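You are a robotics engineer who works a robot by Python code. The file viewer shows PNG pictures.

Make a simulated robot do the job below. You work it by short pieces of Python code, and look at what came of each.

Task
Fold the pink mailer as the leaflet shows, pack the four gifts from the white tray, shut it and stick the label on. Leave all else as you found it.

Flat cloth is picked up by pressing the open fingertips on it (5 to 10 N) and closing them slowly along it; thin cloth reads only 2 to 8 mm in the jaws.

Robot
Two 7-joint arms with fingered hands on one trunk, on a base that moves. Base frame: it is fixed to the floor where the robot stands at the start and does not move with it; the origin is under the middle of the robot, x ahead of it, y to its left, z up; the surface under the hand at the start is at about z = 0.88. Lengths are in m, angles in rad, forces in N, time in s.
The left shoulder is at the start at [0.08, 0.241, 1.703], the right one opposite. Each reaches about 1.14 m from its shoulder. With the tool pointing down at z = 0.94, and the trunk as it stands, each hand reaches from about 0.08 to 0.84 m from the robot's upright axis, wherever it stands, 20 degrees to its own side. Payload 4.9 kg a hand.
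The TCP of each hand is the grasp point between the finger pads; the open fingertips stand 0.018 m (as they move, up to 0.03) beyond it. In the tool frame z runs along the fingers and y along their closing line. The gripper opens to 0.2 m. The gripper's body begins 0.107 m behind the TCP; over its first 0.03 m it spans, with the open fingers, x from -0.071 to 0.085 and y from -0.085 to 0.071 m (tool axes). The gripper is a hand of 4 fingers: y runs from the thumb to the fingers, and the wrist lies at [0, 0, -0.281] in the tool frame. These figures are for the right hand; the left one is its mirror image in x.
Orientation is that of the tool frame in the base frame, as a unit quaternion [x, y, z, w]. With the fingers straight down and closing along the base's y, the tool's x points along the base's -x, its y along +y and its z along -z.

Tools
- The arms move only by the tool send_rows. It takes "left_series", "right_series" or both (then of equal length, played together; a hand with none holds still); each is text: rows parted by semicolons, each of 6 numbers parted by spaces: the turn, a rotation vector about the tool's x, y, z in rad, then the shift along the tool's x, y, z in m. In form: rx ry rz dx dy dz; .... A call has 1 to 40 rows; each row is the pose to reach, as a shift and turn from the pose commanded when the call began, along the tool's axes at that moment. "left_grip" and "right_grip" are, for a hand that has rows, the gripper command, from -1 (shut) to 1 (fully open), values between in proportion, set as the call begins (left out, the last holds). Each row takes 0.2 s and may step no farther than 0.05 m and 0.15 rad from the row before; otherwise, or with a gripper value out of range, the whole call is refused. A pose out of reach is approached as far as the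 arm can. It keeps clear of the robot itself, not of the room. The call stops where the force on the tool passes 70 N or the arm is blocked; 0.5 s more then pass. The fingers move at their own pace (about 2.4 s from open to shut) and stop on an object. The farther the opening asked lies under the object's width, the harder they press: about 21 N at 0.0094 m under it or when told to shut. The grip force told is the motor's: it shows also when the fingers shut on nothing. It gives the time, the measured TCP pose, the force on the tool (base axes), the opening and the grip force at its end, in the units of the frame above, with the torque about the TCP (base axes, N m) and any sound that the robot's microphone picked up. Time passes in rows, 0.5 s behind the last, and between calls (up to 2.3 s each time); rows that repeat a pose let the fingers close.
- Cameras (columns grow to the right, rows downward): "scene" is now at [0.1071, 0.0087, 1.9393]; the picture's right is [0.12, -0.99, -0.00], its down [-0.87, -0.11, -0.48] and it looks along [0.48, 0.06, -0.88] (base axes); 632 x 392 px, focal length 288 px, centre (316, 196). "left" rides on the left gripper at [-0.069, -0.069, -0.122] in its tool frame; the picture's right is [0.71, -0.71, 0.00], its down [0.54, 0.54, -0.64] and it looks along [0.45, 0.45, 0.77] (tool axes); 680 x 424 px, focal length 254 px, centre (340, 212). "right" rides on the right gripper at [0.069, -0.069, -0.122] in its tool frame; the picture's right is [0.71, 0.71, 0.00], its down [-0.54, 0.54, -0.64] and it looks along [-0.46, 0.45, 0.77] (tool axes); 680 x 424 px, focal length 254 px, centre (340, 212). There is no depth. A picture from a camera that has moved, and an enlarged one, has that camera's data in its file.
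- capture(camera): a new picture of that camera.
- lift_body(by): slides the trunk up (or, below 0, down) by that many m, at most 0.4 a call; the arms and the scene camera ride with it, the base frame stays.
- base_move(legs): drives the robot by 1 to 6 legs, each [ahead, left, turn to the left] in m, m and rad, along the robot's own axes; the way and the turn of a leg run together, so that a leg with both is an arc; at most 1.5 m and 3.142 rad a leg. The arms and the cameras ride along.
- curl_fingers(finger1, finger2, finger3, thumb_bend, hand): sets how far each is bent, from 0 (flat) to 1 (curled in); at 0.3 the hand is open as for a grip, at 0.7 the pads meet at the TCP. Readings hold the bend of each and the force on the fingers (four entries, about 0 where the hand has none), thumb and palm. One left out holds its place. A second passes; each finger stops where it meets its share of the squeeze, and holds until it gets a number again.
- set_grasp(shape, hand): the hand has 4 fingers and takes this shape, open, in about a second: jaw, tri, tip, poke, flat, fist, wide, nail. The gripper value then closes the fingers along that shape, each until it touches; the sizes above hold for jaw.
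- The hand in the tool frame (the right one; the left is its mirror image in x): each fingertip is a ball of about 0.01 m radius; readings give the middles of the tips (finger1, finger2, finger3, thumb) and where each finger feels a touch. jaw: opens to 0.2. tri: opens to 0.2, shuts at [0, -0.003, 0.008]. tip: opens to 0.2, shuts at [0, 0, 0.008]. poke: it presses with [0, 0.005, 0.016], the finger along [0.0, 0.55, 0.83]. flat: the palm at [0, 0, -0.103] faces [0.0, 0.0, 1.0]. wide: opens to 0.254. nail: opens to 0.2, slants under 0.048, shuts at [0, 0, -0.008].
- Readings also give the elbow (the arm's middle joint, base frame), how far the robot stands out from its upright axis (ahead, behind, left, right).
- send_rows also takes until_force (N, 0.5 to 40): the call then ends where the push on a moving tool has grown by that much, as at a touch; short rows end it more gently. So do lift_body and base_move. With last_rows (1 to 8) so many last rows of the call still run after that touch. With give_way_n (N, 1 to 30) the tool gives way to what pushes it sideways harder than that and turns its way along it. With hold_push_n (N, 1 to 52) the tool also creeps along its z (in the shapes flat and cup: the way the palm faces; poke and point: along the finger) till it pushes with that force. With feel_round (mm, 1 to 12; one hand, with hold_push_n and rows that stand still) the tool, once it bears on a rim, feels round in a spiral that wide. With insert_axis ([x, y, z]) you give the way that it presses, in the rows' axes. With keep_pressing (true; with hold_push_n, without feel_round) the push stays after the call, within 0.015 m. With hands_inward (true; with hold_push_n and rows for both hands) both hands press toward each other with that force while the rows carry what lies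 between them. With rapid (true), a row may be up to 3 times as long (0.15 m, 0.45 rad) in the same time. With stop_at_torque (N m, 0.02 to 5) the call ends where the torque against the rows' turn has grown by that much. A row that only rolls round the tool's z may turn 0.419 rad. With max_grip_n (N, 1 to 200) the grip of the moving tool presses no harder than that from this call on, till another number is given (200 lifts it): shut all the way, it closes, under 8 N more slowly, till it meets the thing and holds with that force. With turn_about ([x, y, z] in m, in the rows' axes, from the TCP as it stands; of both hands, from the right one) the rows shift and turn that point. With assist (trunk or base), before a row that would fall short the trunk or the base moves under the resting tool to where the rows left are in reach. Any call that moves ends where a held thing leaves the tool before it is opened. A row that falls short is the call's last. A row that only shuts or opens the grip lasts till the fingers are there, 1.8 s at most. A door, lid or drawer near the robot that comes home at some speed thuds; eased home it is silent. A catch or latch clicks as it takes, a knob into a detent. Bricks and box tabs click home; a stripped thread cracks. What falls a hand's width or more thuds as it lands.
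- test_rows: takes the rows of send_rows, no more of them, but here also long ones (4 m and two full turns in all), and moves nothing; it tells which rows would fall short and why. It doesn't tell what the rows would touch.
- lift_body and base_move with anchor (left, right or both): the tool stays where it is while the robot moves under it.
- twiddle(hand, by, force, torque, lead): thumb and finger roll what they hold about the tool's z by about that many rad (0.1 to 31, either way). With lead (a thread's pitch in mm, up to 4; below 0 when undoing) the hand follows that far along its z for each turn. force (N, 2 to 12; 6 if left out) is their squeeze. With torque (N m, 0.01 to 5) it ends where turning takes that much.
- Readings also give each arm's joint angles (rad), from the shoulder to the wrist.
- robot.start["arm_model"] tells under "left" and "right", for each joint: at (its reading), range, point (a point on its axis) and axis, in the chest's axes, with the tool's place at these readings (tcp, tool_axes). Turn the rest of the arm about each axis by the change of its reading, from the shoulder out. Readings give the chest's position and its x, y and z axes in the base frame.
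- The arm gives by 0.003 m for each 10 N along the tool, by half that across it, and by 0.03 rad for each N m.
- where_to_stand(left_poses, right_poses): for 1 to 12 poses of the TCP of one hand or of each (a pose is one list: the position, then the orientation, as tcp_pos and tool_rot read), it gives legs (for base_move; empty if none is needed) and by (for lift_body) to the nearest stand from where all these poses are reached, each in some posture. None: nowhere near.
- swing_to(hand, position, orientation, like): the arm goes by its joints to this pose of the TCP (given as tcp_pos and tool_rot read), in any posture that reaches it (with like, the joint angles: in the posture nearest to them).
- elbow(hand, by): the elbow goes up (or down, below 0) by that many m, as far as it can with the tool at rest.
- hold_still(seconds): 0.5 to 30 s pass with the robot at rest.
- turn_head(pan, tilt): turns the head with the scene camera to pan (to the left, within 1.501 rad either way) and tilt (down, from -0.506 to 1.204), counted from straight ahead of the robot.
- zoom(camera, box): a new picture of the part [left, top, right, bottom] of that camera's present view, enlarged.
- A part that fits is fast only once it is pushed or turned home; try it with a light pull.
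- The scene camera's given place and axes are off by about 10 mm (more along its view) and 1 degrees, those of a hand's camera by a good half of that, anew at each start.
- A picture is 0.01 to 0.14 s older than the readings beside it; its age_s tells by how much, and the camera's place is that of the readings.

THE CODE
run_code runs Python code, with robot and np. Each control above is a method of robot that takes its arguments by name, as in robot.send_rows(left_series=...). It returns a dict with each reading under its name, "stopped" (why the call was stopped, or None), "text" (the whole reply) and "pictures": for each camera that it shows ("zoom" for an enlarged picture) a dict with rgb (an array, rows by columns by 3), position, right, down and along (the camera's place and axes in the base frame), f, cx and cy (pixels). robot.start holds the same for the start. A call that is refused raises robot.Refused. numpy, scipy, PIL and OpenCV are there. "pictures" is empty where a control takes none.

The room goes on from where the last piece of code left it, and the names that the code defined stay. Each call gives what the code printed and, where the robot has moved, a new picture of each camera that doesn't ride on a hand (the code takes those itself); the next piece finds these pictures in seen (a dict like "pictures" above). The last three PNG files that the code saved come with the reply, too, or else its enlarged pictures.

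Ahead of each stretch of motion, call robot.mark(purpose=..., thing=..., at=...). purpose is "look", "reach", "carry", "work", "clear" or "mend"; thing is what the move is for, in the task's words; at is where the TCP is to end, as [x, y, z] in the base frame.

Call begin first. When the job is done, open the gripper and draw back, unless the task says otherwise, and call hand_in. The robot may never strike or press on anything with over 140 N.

Request:
begin()

```text
The code runs in /workdir/runs/start0.
time: 0.0
left_tcp_pos: [0.4518, 0.2079, 1.0389]
left_tool_rot: [0.0, 1.0, 0.001, -0.001]
left_force: [-0.3, -1.2, 0.1]
left_moment: [0.0, -0.01, -0.01]
left_grip_width: 0.1999
left_grip_force: 0.0
left_shape: jaw
left_bend: [0.3, 0.3, 0.3, 0.3]
left_finger forces: [0.0, 0.0, 0.0, 0.0, 0.0, 0.0]
left_fingertips: [[-0.1099, 0.0, 0.0079], [0.0003, 0.1101, 0.0075], [0.1095, -0.0004, 0.0085], [0.0, -0.11, 0.008]]
left_joint angles: [0.017, -0.182, -0.093, 2.009, -0.017, -1.827, 1.639]
left_elbow: [0.0394, 0.2364, 1.2547]
right_tcp_pos: [0.5479, -0.214, 1.1062]
right_tool_rot: [0.0, 1.0, 0.0, 0.0]
right_force: [0.2, 0.5, 0.0]
right_moment: [-0.01, 0.02, 0.0]
right_grip_width: 0.1998
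right_grip_force: 0.0
right_shape: jaw
right_bend: [0.3, 0.3, 0.3, 0.3]
right_finger forces: [0.0, 0.0, 0.0, 0.1, 0.0, 0.0]
right_fingertips: [[0.1087, 0.0004, 0.0078], [-0.0001, 0.1087, 0.0084], [-0.1087, -0.0003, 0.0077], [-0.0005, -0.1099, 0.0077]]
right_joint angles: [-0.038, 0.066, -0.021, 1.92, 0.002, -1.984, -1.51]
right_elbow: [0.1526, -0.2388, 1.26]
trunk travel left (down, up): [-0.721, 0.119]
robot x, y, heading: [0.0079, 0.0003, -0.001]
stands out: [0.668, 0.3, 0.328, 0.334]
chest position: [0.0047, 0.0007, 1.7032]
chest axes: [[1.0, 0.0, -0.0025], [0.0, 1.0, 0.0], [0.0025, 0.0, 1.0]]
head pan, tilt: [0.122, 1.065]
at 0 s; pictures: scene
```

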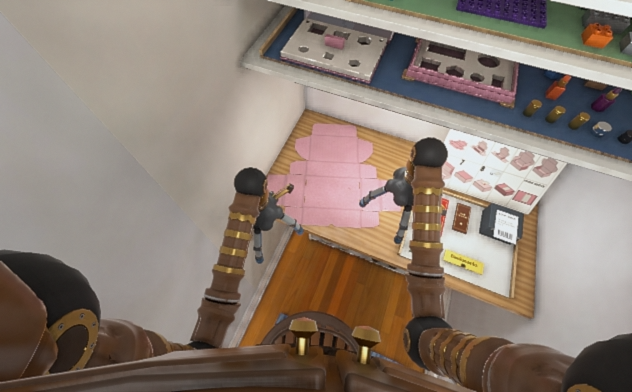

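```python
from PIL import Image
import cv2, json
def save(p,name,scale=1):
    im=Image.fromarray(p['rgb'])
    if scale!=1: im=im.resize((int(im.width*scale),int(im.height*scale)),Image.LANCZOS)
    im.save(name)
def info(p): print({k:(np.round(v,4).tolist() if k!='rgb' else v.shape) for k,v in p.items()})
print(robot.start.keys())
print(robot.start['arm_model'])
z=robot.zoom(camera='scene',box=[430,120,570,220]); p=z['pictures']['zoom']; info(p); save(p,'leaflet.png')
z=robot.zoom(camera='scene',box=[250,105,420,245]); p=z['pictures']['zoom']; info(p); save(p,'mailer.png')
z=robot.zoom(camera='scene',box=[390,180,550,320]); p=z['pictures']['zoom']; info(p); save(p,'tray.png')
print(z['text'])
```

```text
dict_keys(['stopped', 'text', 'time', 'left_tcp_pos', 'left_tool_rot', 'left_force', 'left_moment', 'left_grip_width', 'left_grip_force', 'left_shape', 'left_bend', 'left_finger forces', 'left_fingertips', 'left_joint angles', 'left_elbow', 'right_tcp_pos', 'right_tool_rot', 'right_force', 'right_moment', 'right_grip_width', 'right_grip_force', 'right_shape', 'right_bend', 'right_finger forces', 'right_fingertips', 'right_joint angles', 'right_elbow', 'trunk travel left (down, up)', 'robot x, y, heading', 'stands out', 'chest position', 'chest axes', 'head pan, tilt', 'pictures', 'arm_model'])
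{'left': {'at': [0.01815, -0.18082, -0.0925, 2.00922, -0.01728, -1.82771, 1.63939], 'range': [[-1.8675, 1.8675], [-1.15192, 2.16421], [-2.56563, 2.56563], [0.03491, 2.56563], [-2.86234, 2.86234], [-2.00713, 2.00713], [-3.00197, 3.00197]], 'point': [[0.0755, 0.241, 0.1106], [0.0757, 0.241, 0.0003], [0.052, 0.2405, -0.1317], [0.0371, 0.2364, -0.4471], [0.175, 0.2262, -0.453], [0.4456, 0.2076, -0.3806], [0.4459, 0.2076, -0.4506]], 'axis': [[-0.0025, 0.0, 1.0], [0.0181, -0.9998, 0.0001], [0.1773, 0.0033, 0.9841], [-0.073, -0.9972, 0.0165], [-0.9639, 0.0663, -0.258], [-0.0685, -0.9976, -0.0002], [-0.004, 0.0001, 1.0]], 'slides': [False, False, False, False, False, False, False], 'tcp': [0.4467, 0.2076, -0.6613], 'tool_axes': [[-1.0, 0.0, -0.004], [0.0, 1.0, -0.0001], [0.004, -0.0001, -1.0]]}, 'right': {'at': [-0.0391, 0.0658, -0.02094, 1.92056, 0.00122, -1.98496, -1.51023], 'range': [[-1.8675, 1.8675], [-1.15192, 2.16421], [-2.56563, 2.56563], [0.03491, 2.56563], [-2.86234, 2.86234], [-2.00713, 2.00713], [-3.00197, 3.00197]], 'point': [[0.0755, -0.2409, 0.1107], [0.0757, -0.2409, 0.0003], [0.0849, -0.2405, -0.1335], [0.1475, -0.2373, -0.443], [0.2848, -0.229, -0.4272], [0.5408, -0.2134, -0.3132], [0.5411, -0.2135, -0.3832]], 'axis': [[0.0025, 0.0, -1.0], [0.039, -0.9992, 0.0001], [0.0682, 0.0025, -0.9977], [0.06, -0.9982, 0.0016], [0.9122, 0.0554, 0.406], [0.0605, -0.9982, 0.0004], [0.0039, -0.0001, -1.0]], 'slides': [False, False, False, False, False, False, False], 'tcp': [0.5419, -0.2135, -0.5939], 'tool_axes': [[-1.0, 0.0, -0.0039], [0.0, 1.0, -0.0001], [0.0039, -0.0001, -1.0]]}}
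{'position': [0.1071, 0.0087, 1.9393], 'right': [0.121, -0.9927, -0.0003], 'down': [-0.8698, -0.1059, -0.4819], 'along': [0.4783, 0.0586, -0.8762], 'f': 1126.8, 'cx': -405.3, 'cy': 297.9, 'age_s': 0.048, 'rgb': (392, 632, 3)}
{'position': [0.1071, 0.0087, 1.9393], 'right': [0.121, -0.9927, -0.0003], 'down': [-0.8698, -0.1059, -0.4819], 'along': [0.4783, 0.0586, -0.8762], 'f': 804.9, 'cx': 262.8, 'cy': 254.8, 'age_s': 0.048, 'rgb': (392, 632, 3)}
{'position': [0.1071, 0.0087, 1.9393], 'right': [0.121, -0.9927, -0.0003], 'down': [-0.8698, -0.1059, -0.4819], 'along': [0.4783, 0.0586, -0.8762], 'f': 804.9, 'cx': -115.2, 'cy': 44.8, 'age_s': 0.048, 'rgb': (392, 632, 3)}
2.80 times; it has an f, cx and cy of its own
at 0 s; pictures: leaflet.png, mailer.png, tray.png
```

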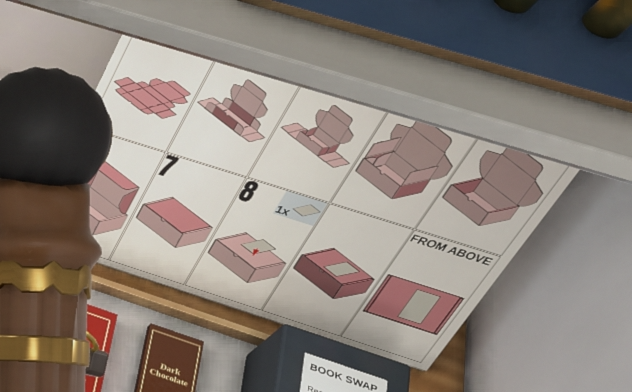

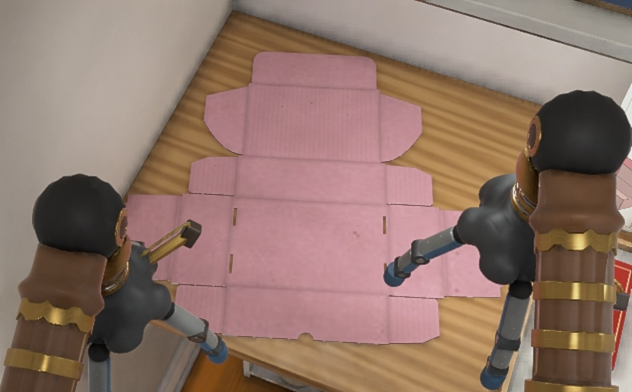

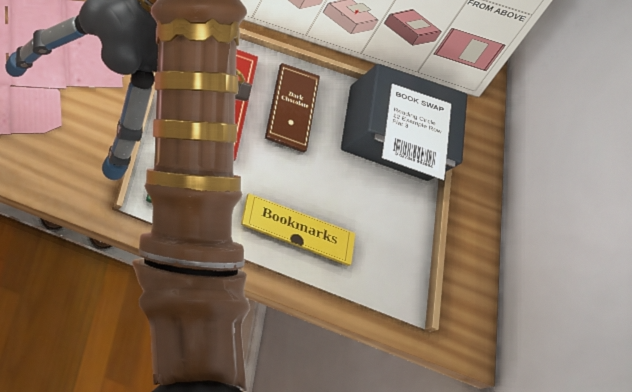

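```python
print(robot.start['pictures'].keys())
S0=robot.start['pictures']['scene']; info(S0)
L0=robot.capture(camera='left')['pictures']['left']; info(L0); save(L0,'l0.png',2)
R0=robot.capture(camera='right')['pictures']['right']; info(R0); save(R0,'r0.png',2)
save(S0,'s0.png',2)
```

```text
dict_keys(['scene', 'right', 'left'])
{'position': [0.1071, 0.0087, 1.9393], 'right': [0.121, -0.9927, -0.0003], 'down': [-0.8698, -0.1059, -0.4819], 'along': [0.4783, 0.0586, -0.8762], 'f': 287.5, 'cx': 316.0, 'cy': 196.0, 'age_s': 0.048, 'rgb': (392, 632, 3)}
{'position': [0.5206, 0.1388, 1.1628], 'right': [-0.7072, -0.707, 0.0007], 'down': [-0.5409, 0.5417, 0.6434], 'along': [-0.4553, 0.4546, -0.7656], 'f': 254.3, 'cx': 340.0, 'cy': 212.0, 'age_s': 0.037, 'rgb': (424, 680, 3)}
{'position': [0.4784, -0.2828, 1.2282], 'right': [-0.7087, 0.7055, 0.0005], 'down': [0.5408, 0.5427, 0.6427], 'along': [0.4532, 0.4557, -0.7661], 'f': 254.3, 'cx': 340.0, 'cy': 212.0, 'age_s': 0.04, 'rgb': (424, 680, 3)}
at 0 s; pictures: l0.png, r0.png, s0.png
```

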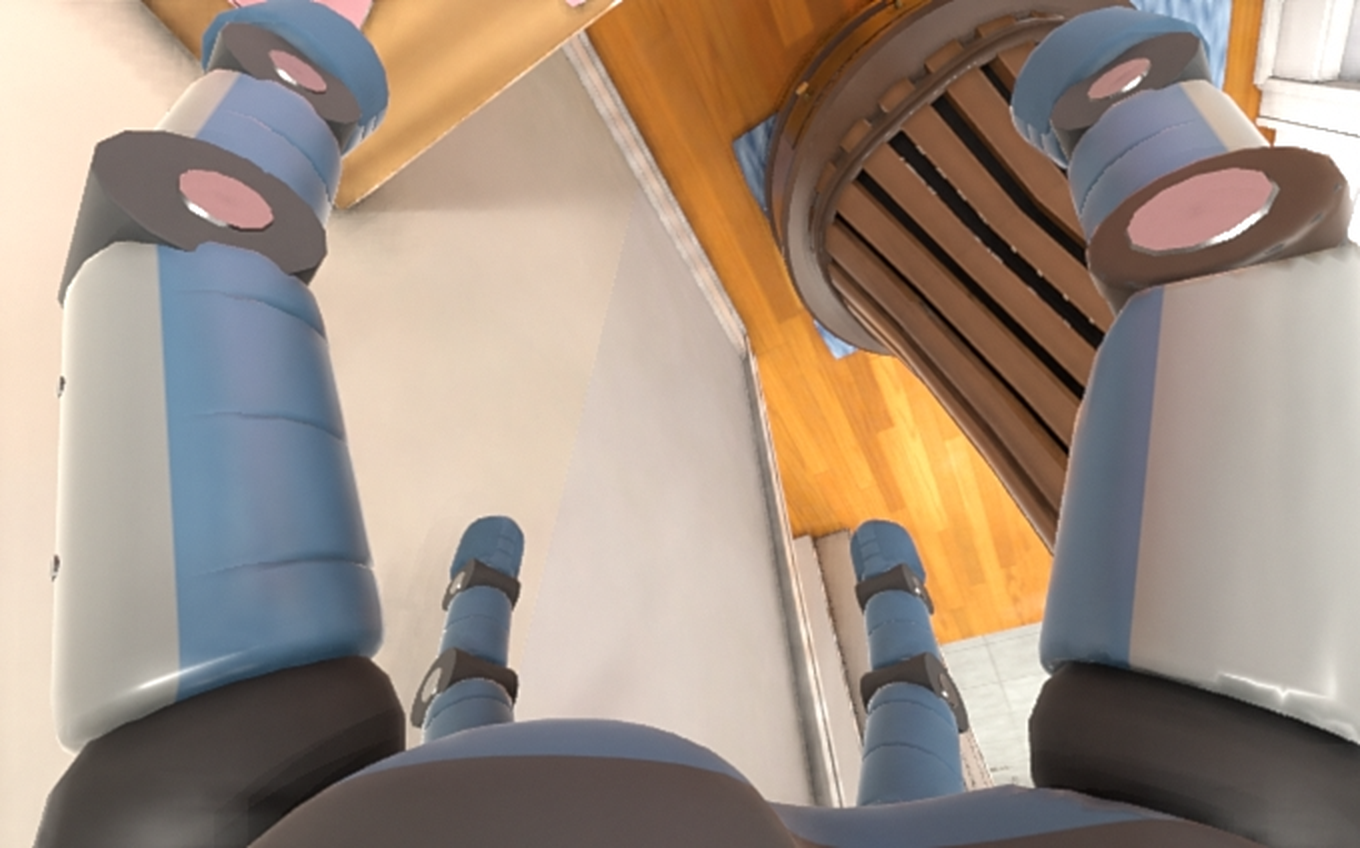

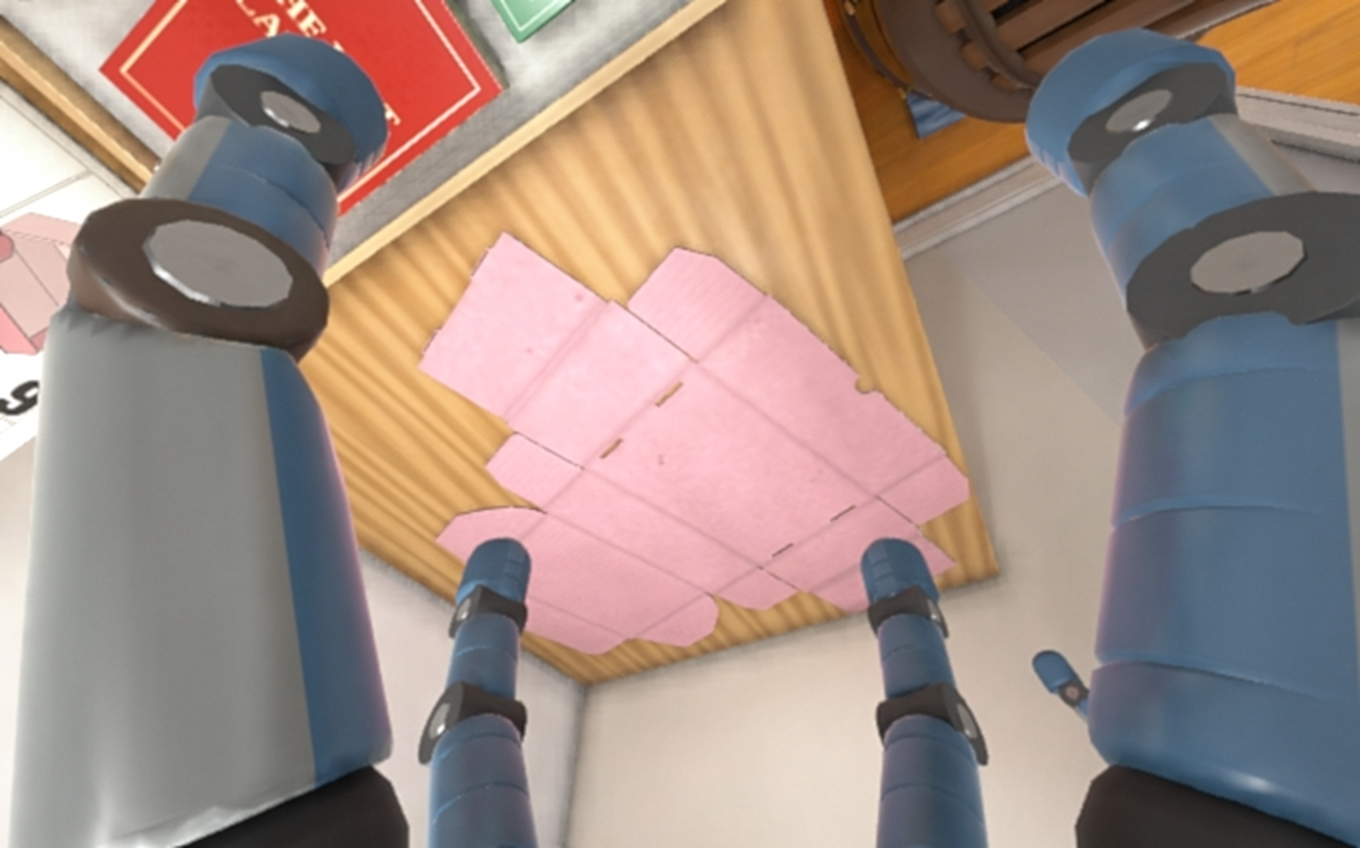

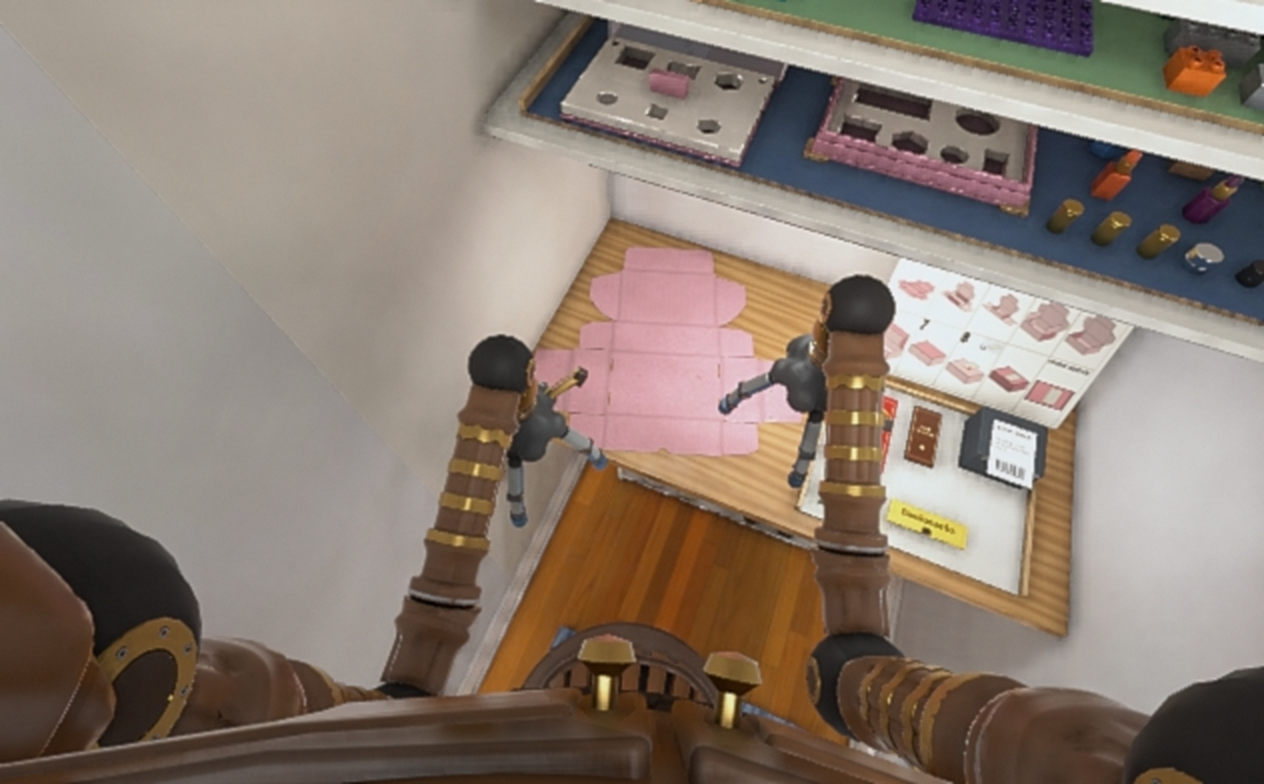

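```python
def Z(cam,box,name=None,scale=1):
    p=robot.zoom(camera=cam,box=[int(b) for b in box])['pictures']['zoom']
    if name: save(p,name,scale)
    return p
def ray(p,u,v):
    d=np.array(p['along'])+np.array(p['right'])*(u-p['cx'])/p['f']+np.array(p['down'])*(v-p['cy'])/p['f']
    return np.array(p['position']),d/np.linalg.norm(d)
def bp(p,u,v,z):
    o,d=ray(p,u,v); return o+d*(z-o[2])/d[2]
def proj(p,X):
    X=np.asarray(X,float)-np.array(p['position'])
    a=X@np.array(p['along'])
    return np.stack([p['cx']+p['f']*(X@np.array(p['right']))/a,p['cy']+p['f']*(X@np.array(p['down']))/a],-1)
def tri(obs):
    A=np.zeros((3,3));b=np.zeros(3)
    for p,u,v in obs:
        o,d=ray(p,u,v);M=np.eye(3)-np.outer(d,d);A+=M;b+=M@o
    X=np.linalg.solve(A,b)
    return X,[float(np.linalg.norm(np.cross(X-ray(p,u,v)[0],ray(p,u,v)[1]))) for p,u,v in obs]
a=Z('scene',[440,128,505,168],'a.png',2)
b=Z('scene',[495,140,570,187],'b.png',2)
c=Z('scene',[465,165,555,220],'c.png',2)
```

```text
at 0 s; pictures: a.png, b.png, c.png
```

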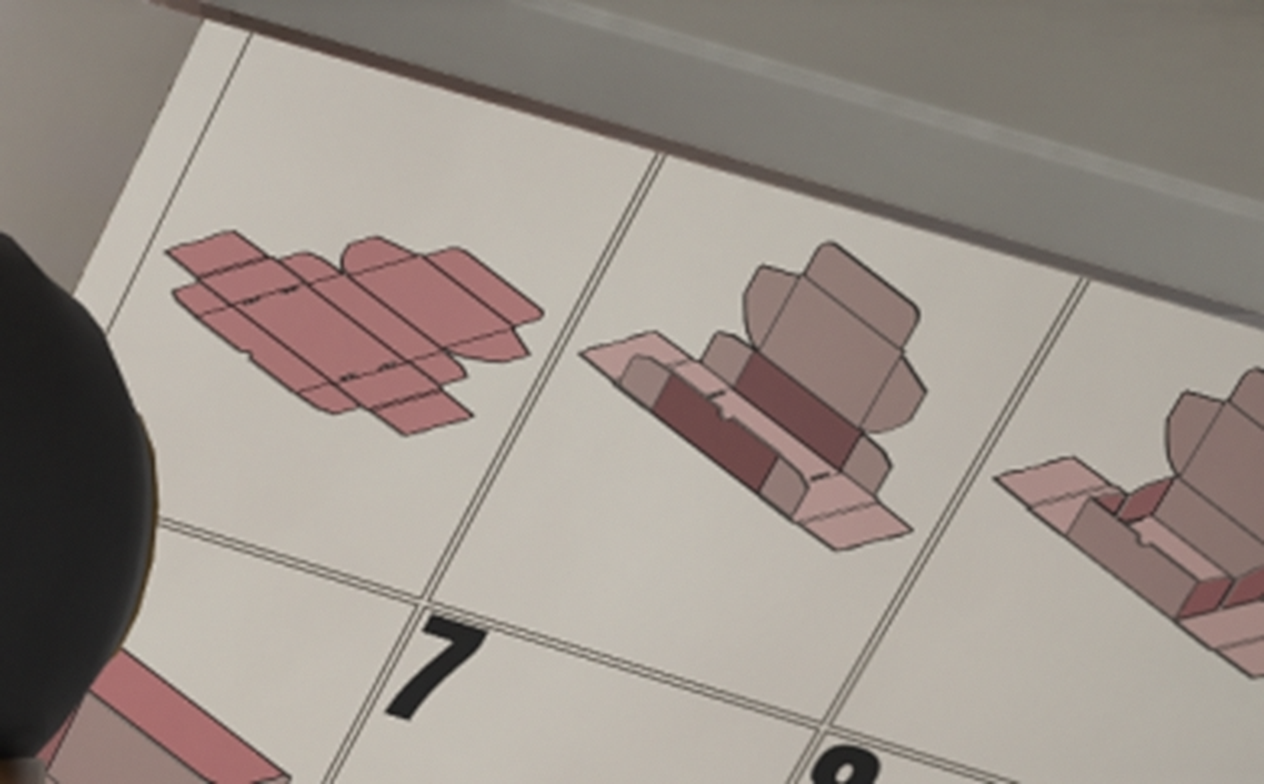

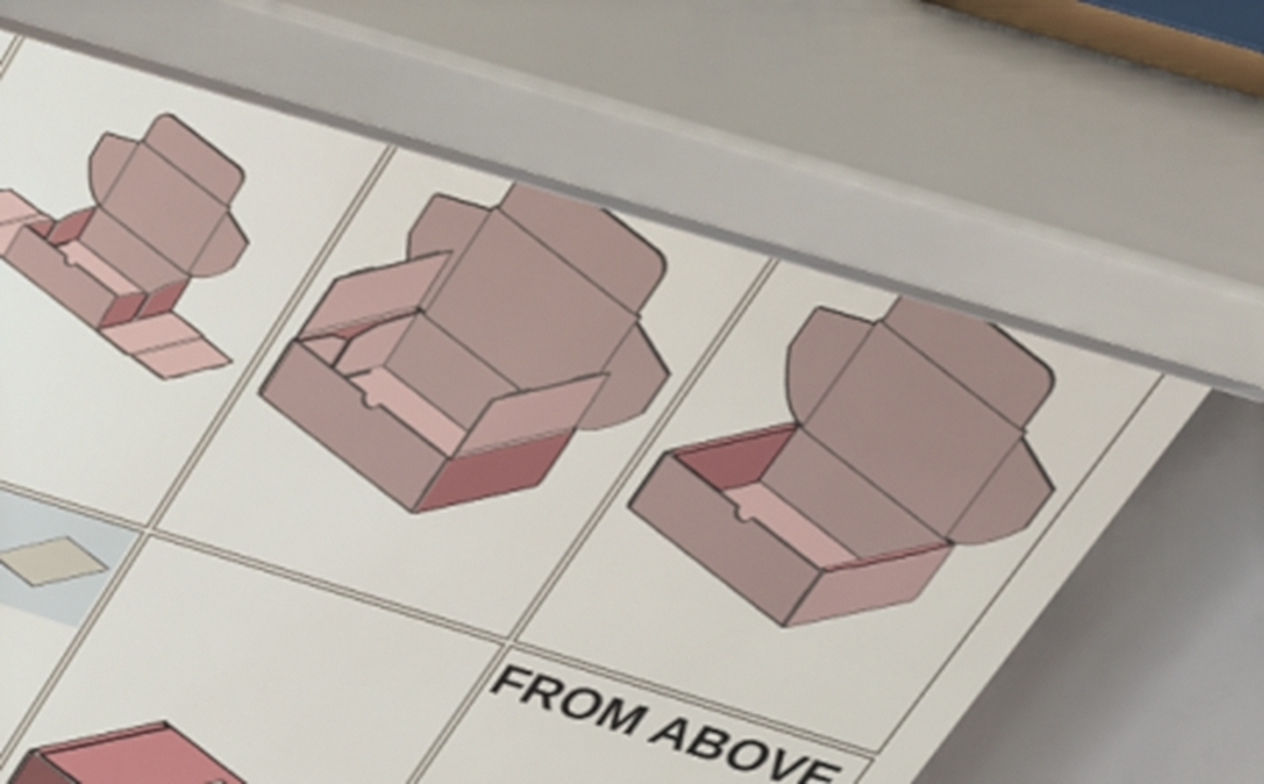

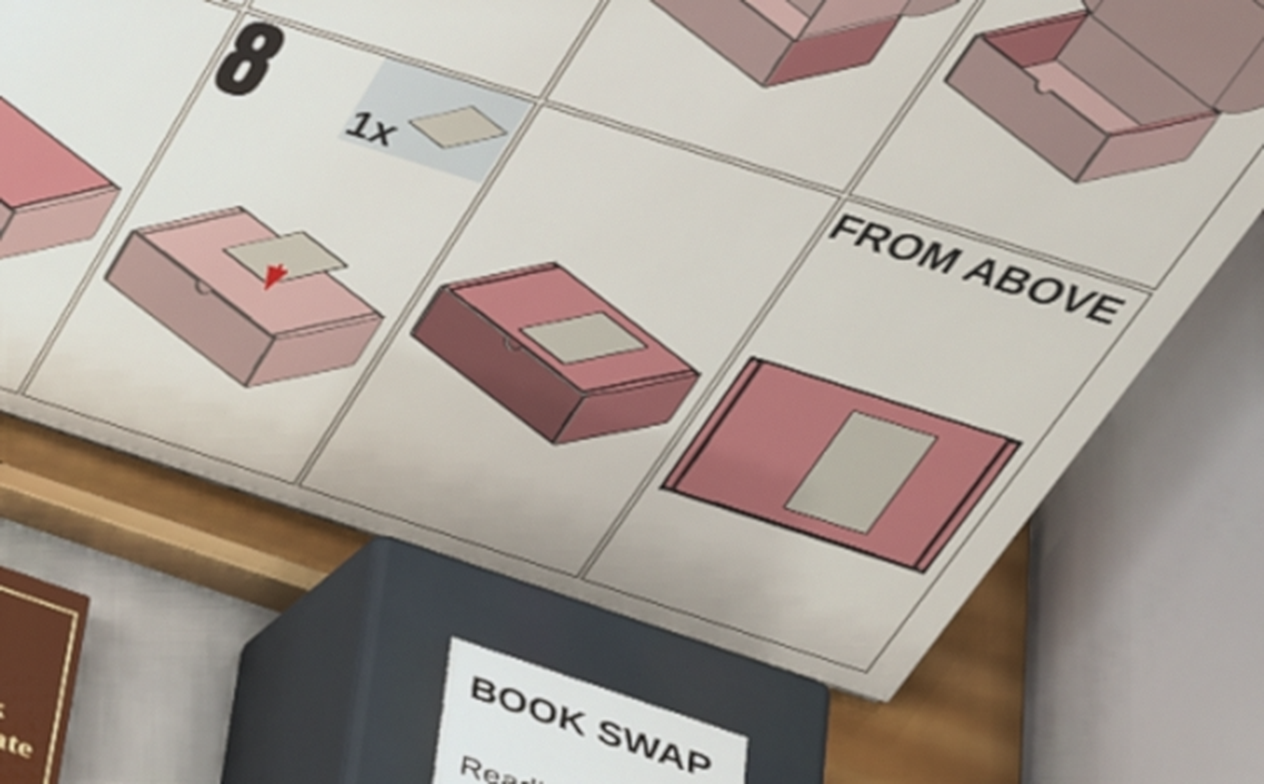

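```python
m1=Z('scene',[270,118,400,232],'a.png',2); info(m1)
m2=Z('right',[195,100,500,335],'b.png',2); info(m2)
```

```text
{'position': [0.1071, 0.0087, 1.9393], 'right': [0.121, -0.9927, -0.0003], 'down': [-0.8698, -0.1059, -0.4819], 'along': [0.4783, 0.0586, -0.8762], 'f': 988.5, 'cx': 250.7, 'cy': 268.2, 'age_s': 0.048, 'rgb': (392, 632, 3)}
{'position': [0.4784, -0.2828, 1.2282], 'right': [-0.7087, 0.7055, 0.0005], 'down': [0.5408, 0.5427, 0.6427], 'along': [0.4532, 0.4557, -0.7661], 'f': 458.8, 'cx': 326.5, 'cy': 202.1, 'age_s': 0.04, 'rgb': (424, 680, 3)}
at 0 s; pictures: a.png, b.png
```

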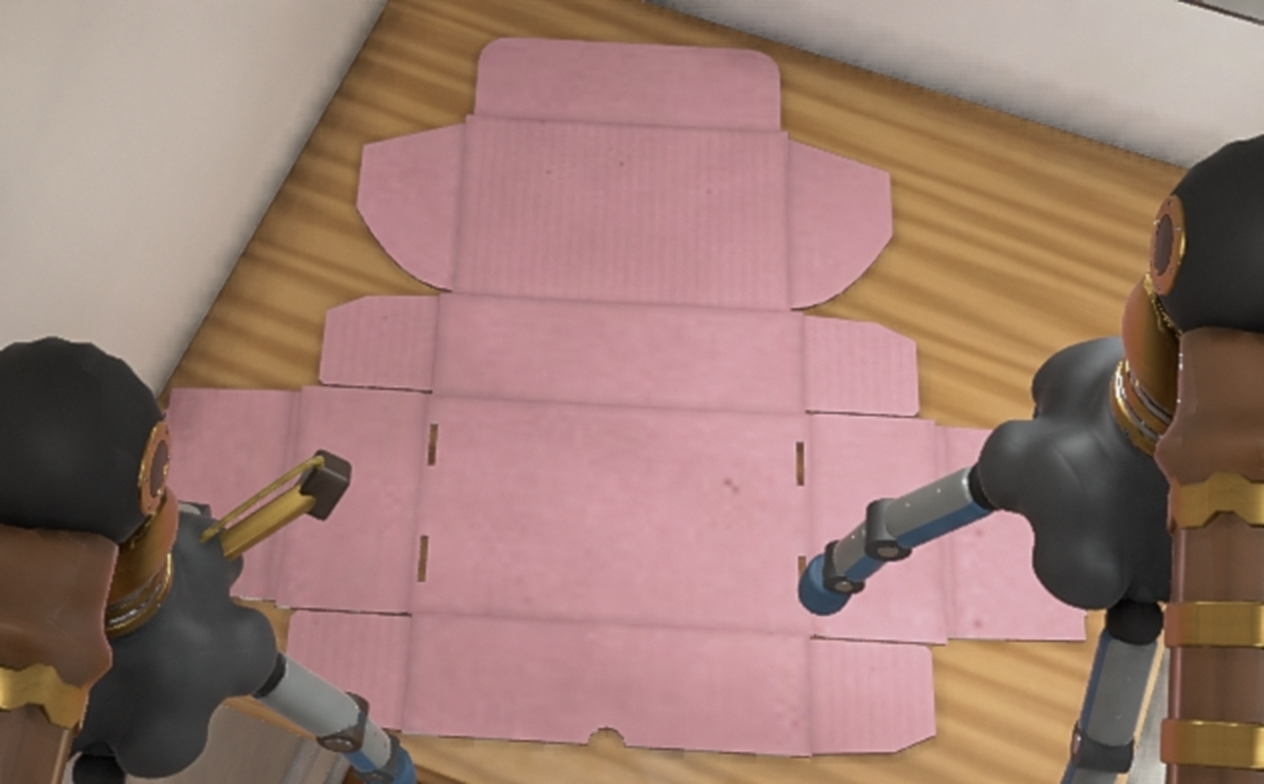

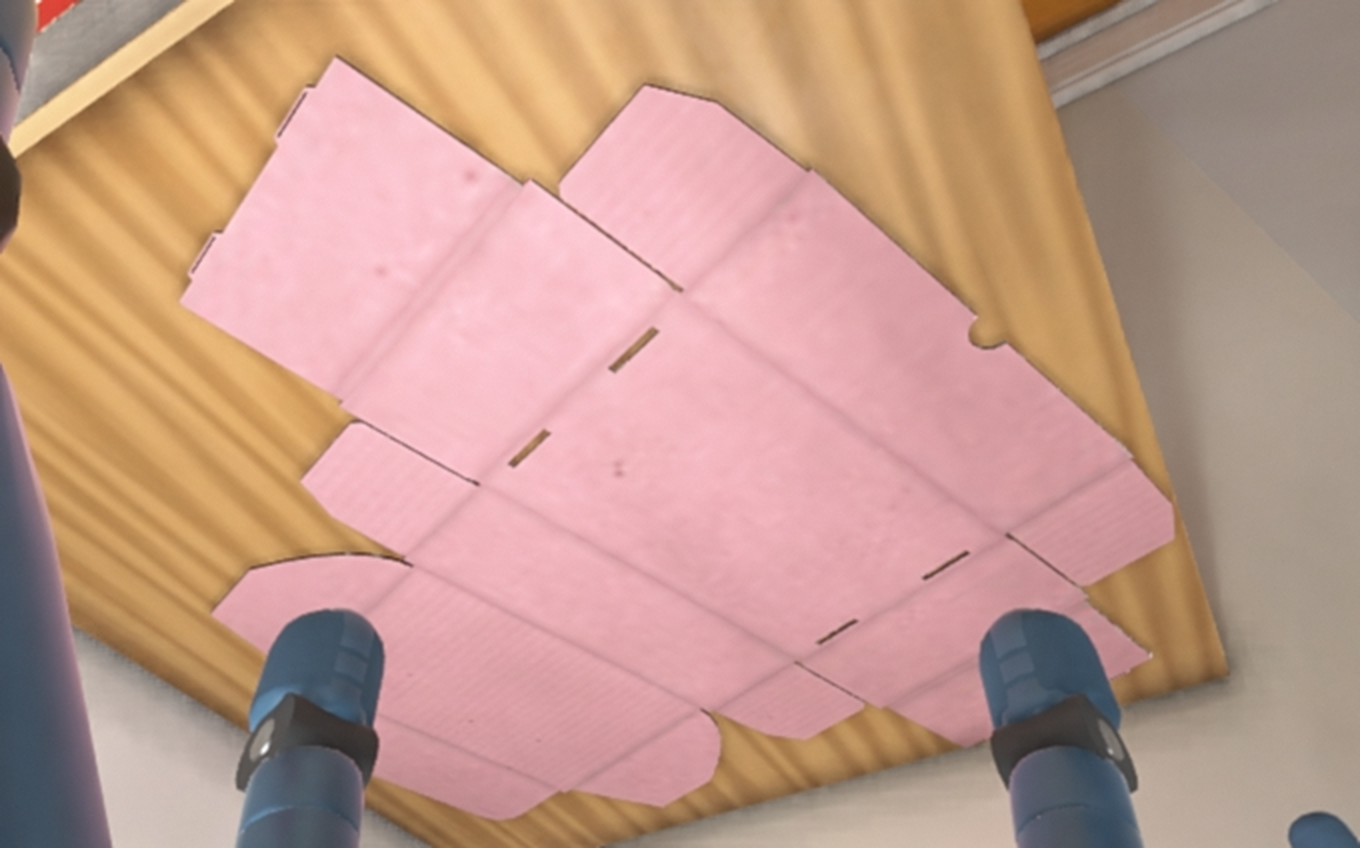

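```python
pairs={'slotRB':((800,463),(529,448)),'slotLB':((433,444),(838,632)),'slotLF':((423,558),(946,565)),
'cRB':((806,411),(479,484)),'cLB':((433,392),(796,662)),'cLF':((411,614),(1007,535)),'cRF':((812,637),(682,290)),
'notch':((606,729),(975,343)),'innerRF':((1085,640),(337,58)),'earRF':((934,738),(645,85)),'frontR':((812,756),(811,169))}
for k,(a,b) in pairs.items():
    X,e=tri([(m1,a[0]/2,a[1]/2),(m2,b[0]/2,b[1]/2)])
    print(k,X.round(4),np.round(e,4),bp(m1,a[0]/2,a[1]/2,0.882).round(4),bp(m2,b[0]/2,b[1]/2,0.882).round(4))
def ortho(p,z,x0,x1,y0,y1,res=0.001,grid=0.05):
    xs=np.arange(x1,x0,-res); ys=np.arange(y1,y0,-res)
    X,Y=np.meshgrid(xs,ys,indexing='ij')
    uv=proj(p,np.stack([X,Y,np.full_like(X,z)],-1)).astype(np.float32)
    im=cv2.remap(p['rgb'],uv[...,0]-.5,uv[...,1]-.5,cv2.INTER_CUBIC).copy()
    if grid:
        for x in np.arange(np.ceil(x0/grid)*grid,x1,grid):
            r=int(round((x1-x)/res)); cv2.line(im,(0,r),(15,r),(0,255,0),1); cv2.putText(im,'%.2f'%x,(16,r+4),0,0.4,(0,0,255),1)
        for y in np.arange(np.ceil(y0/grid)*grid,y1,grid):
            c=int(round((y1-y)/res)); cv2.line(im,(c,0),(c,15),(0,255,0),1); cv2.putText(im,'%.2f'%y,(c-15,28),0,0.4,(0,0,255),1)
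        for x in np.arange(np.ceil(x0/grid)*grid,x1,grid):
            for y in np.arange(np.ceil(y0/grid)*grid,y1,grid):
                cv2.circle(im,(int(round((y1-y)/res)),int(round((x1-x)/res))),1,(0,160,0),-1)
    return im
zz=Z('scene',[250,100,570,320])
Image.fromarray(ortho(zz,0.88,0.25,1.15,-0.85,0.45)).save('a.png')
Image.fromarray(ortho(R0,0.88,0.25,1.15,-0.85,0.45)).save('b.png')
```

```text
slotRB [ 0.757  -0.0984  0.8775] [0.0037 0.0037] [ 0.7585 -0.099   0.882 ] [ 0.749 -0.101  0.882]
slotLB [0.7336 0.1293 0.8894] [0.0056 0.0056] [0.7447 0.1299 0.882 ] [0.7322 0.1355 0.882 ]
slotLF [0.6525 0.1235 0.8894] [0.0065 0.0065] [0.6637 0.1248 0.882 ] [0.6489 0.1285 0.882 ]
cRB [ 0.7969 -0.1002  0.8766] [0.0035 0.0035] [ 0.7974 -0.1009  0.882 ] [ 0.7877 -0.1029  0.882 ]
cLB [0.7714 0.1349 0.8899] [0.0056 0.0056] [0.783  0.1353 0.882 ] [0.7709 0.1418 0.882 ]
cLF [0.614  0.1248 0.8902] [0.0065 0.0065] [0.6252 0.1266 0.882 ] [0.6103 0.1306 0.882 ]
cRF [ 0.6336 -0.1124  0.8805] [0.0054 0.0054] [ 0.6389 -0.1119  0.882 ] [ 0.6271 -0.1148  0.882 ]
notch [0.5559 0.0023 0.8871] [0.0067 0.0067] [0.5652 0.0038 0.882 ] [0.5505 0.0027 0.882 ]
innerRF [ 0.6648 -0.2794  0.8567] [0.0043 0.0043] [ 0.6565 -0.2728  0.882 ] [ 0.6477 -0.2801  0.882 ]
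earRF [ 0.5802 -0.1876  0.8753] [0.0052 0.0052] [ 0.5825 -0.1849  0.882 ] [ 0.5733 -0.1916  0.882 ]
frontR [ 0.5559 -0.1172  0.8829] [0.0063 0.0063] [ 0.5628 -0.1154  0.882 ] [ 0.55   -0.1199  0.882 ]
at 0 s; pictures: a.png, b.png
```

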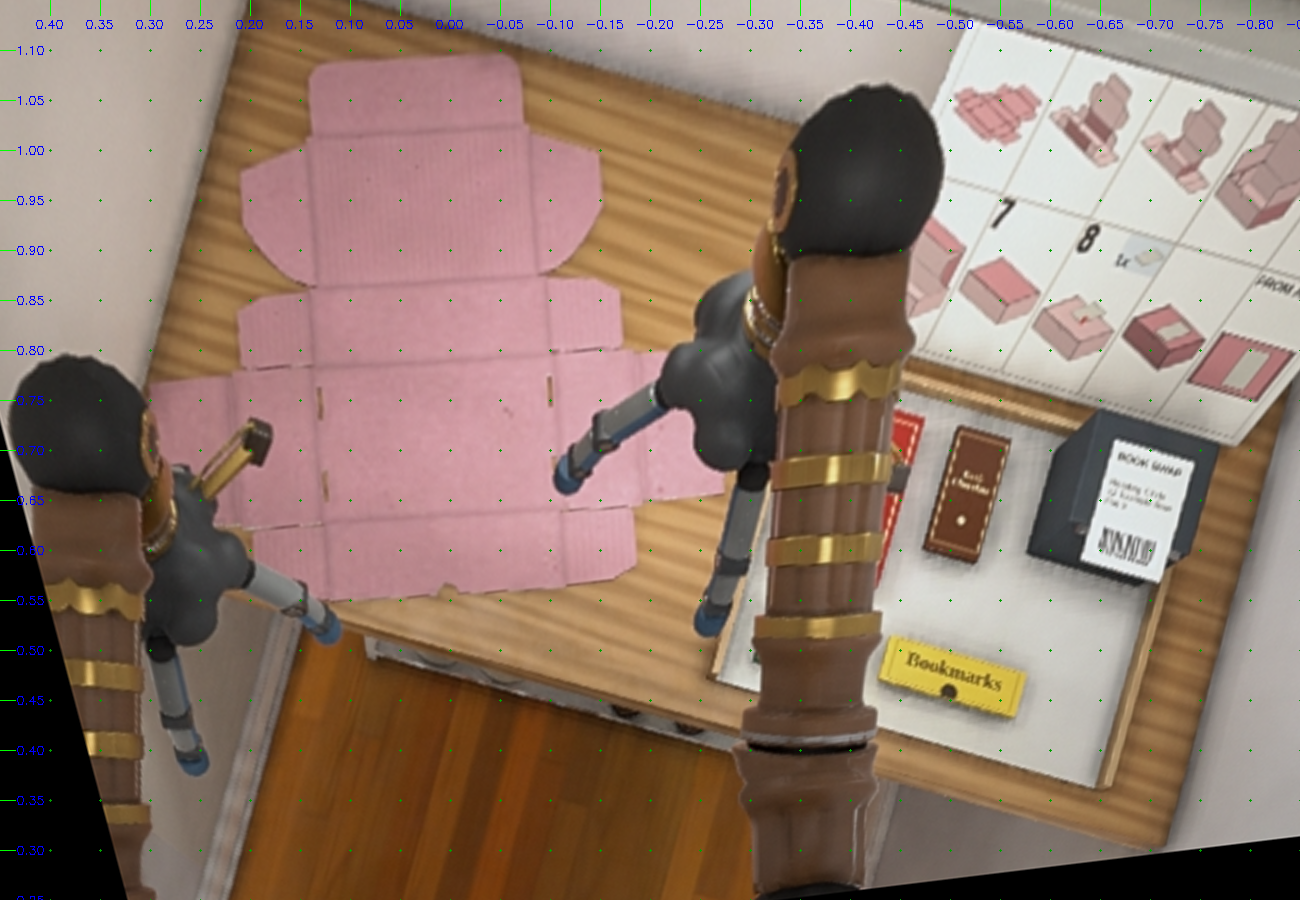

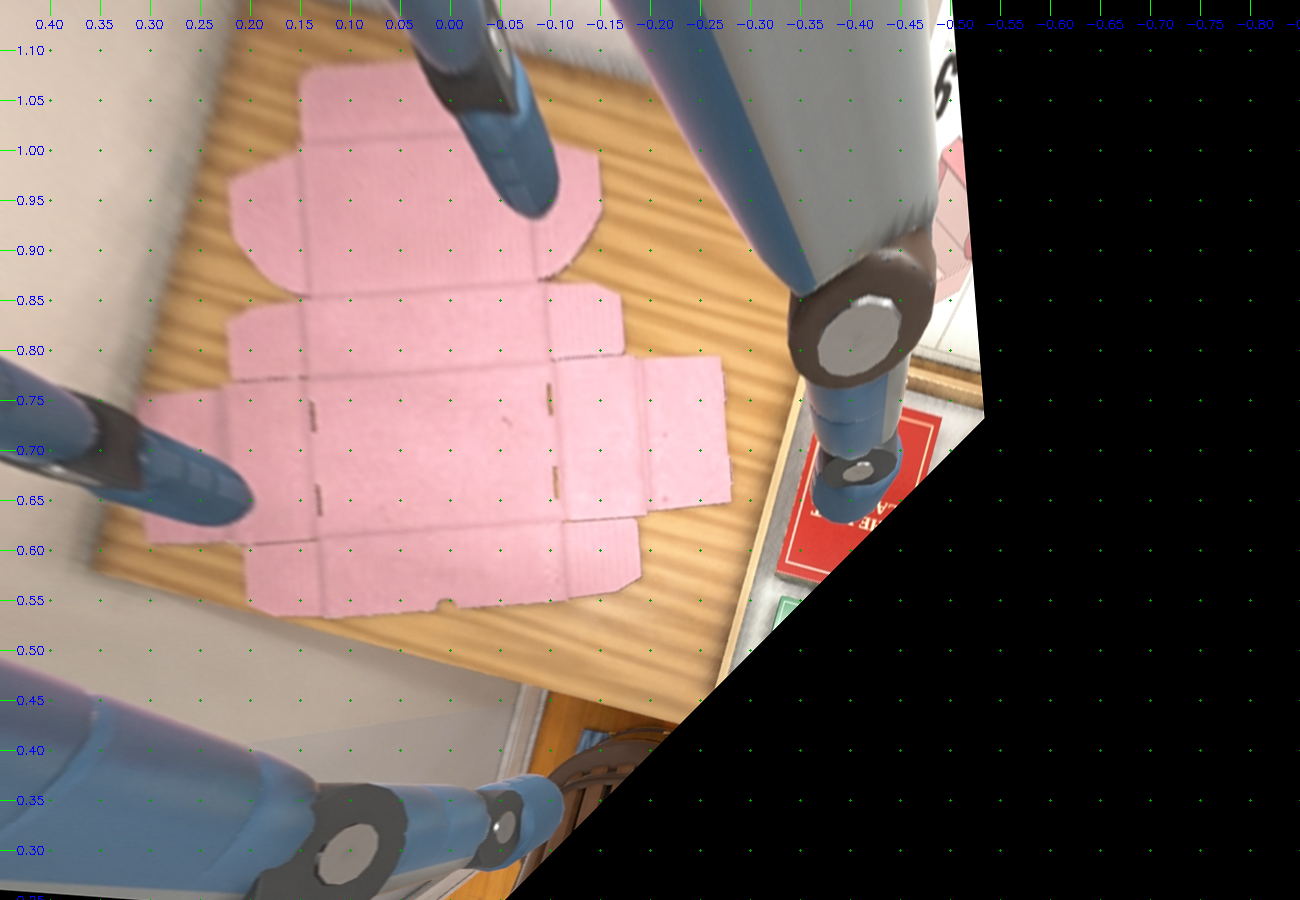

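```python
e1=Z('right',[200,105,313,200],'a.png',2); info(e1)
e2=Z('right',[290,110,403,215],'b.png',2); info(e2)
e3=Z('right',[400,170,513,300],'c.png',2); info(e3)
# shelf corner on left wall
o,d=ray(S0,243,66); n=np.array([0.252,0.968,0]); p0=np.array([0.585,0.35,0.88])
print('shelf corner',o+d*((p0-o)@n)/(d@n))
o,d=ray(S0,244,58);print(o+d*((p0-o)@n)/(d@n))
o,d=ray(S0,268,0);print(o+d*((p0-o)@n)/(d@n))
```

```text
{'position': [0.4784, -0.2828, 1.2282], 'right': [-0.7087, 0.7055, 0.0005], 'down': [0.5408, 0.5427, 0.6427], 'along': [0.4532, 0.4557, -0.7661], 'f': 1134.9, 'cx': 712.7, 'cy': 477.6, 'age_s': 0.04, 'rgb': (424, 680, 3)}
{'position': [0.4784, -0.2828, 1.2282], 'right': [-0.7087, 0.7055, 0.0005], 'down': [0.5408, 0.5427, 0.6427], 'along': [0.4532, 0.4557, -0.7661], 'f': 1026.8, 'cx': 313.8, 'cy': 411.9, 'age_s': 0.04, 'rgb': (424, 680, 3)}
{'position': [0.4784, -0.2828, 1.2282], 'right': [-0.7087, 0.7055, 0.0005], 'down': [0.5408, 0.5427, 0.6427], 'along': [0.4532, 0.4557, -0.7661], 'f': 829.4, 'cx': -40.0, 'cy': 137.0, 'age_s': 0.04, 'rgb': (424, 680, 3)}
shelf corner [0.78526459 0.297865   1.40844696]
[0.79805887 0.29453426 1.4245242 ]
[0.96562648 0.25091129 1.49199972]
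at 0 s; pictures: a.png, b.png, c.png
```

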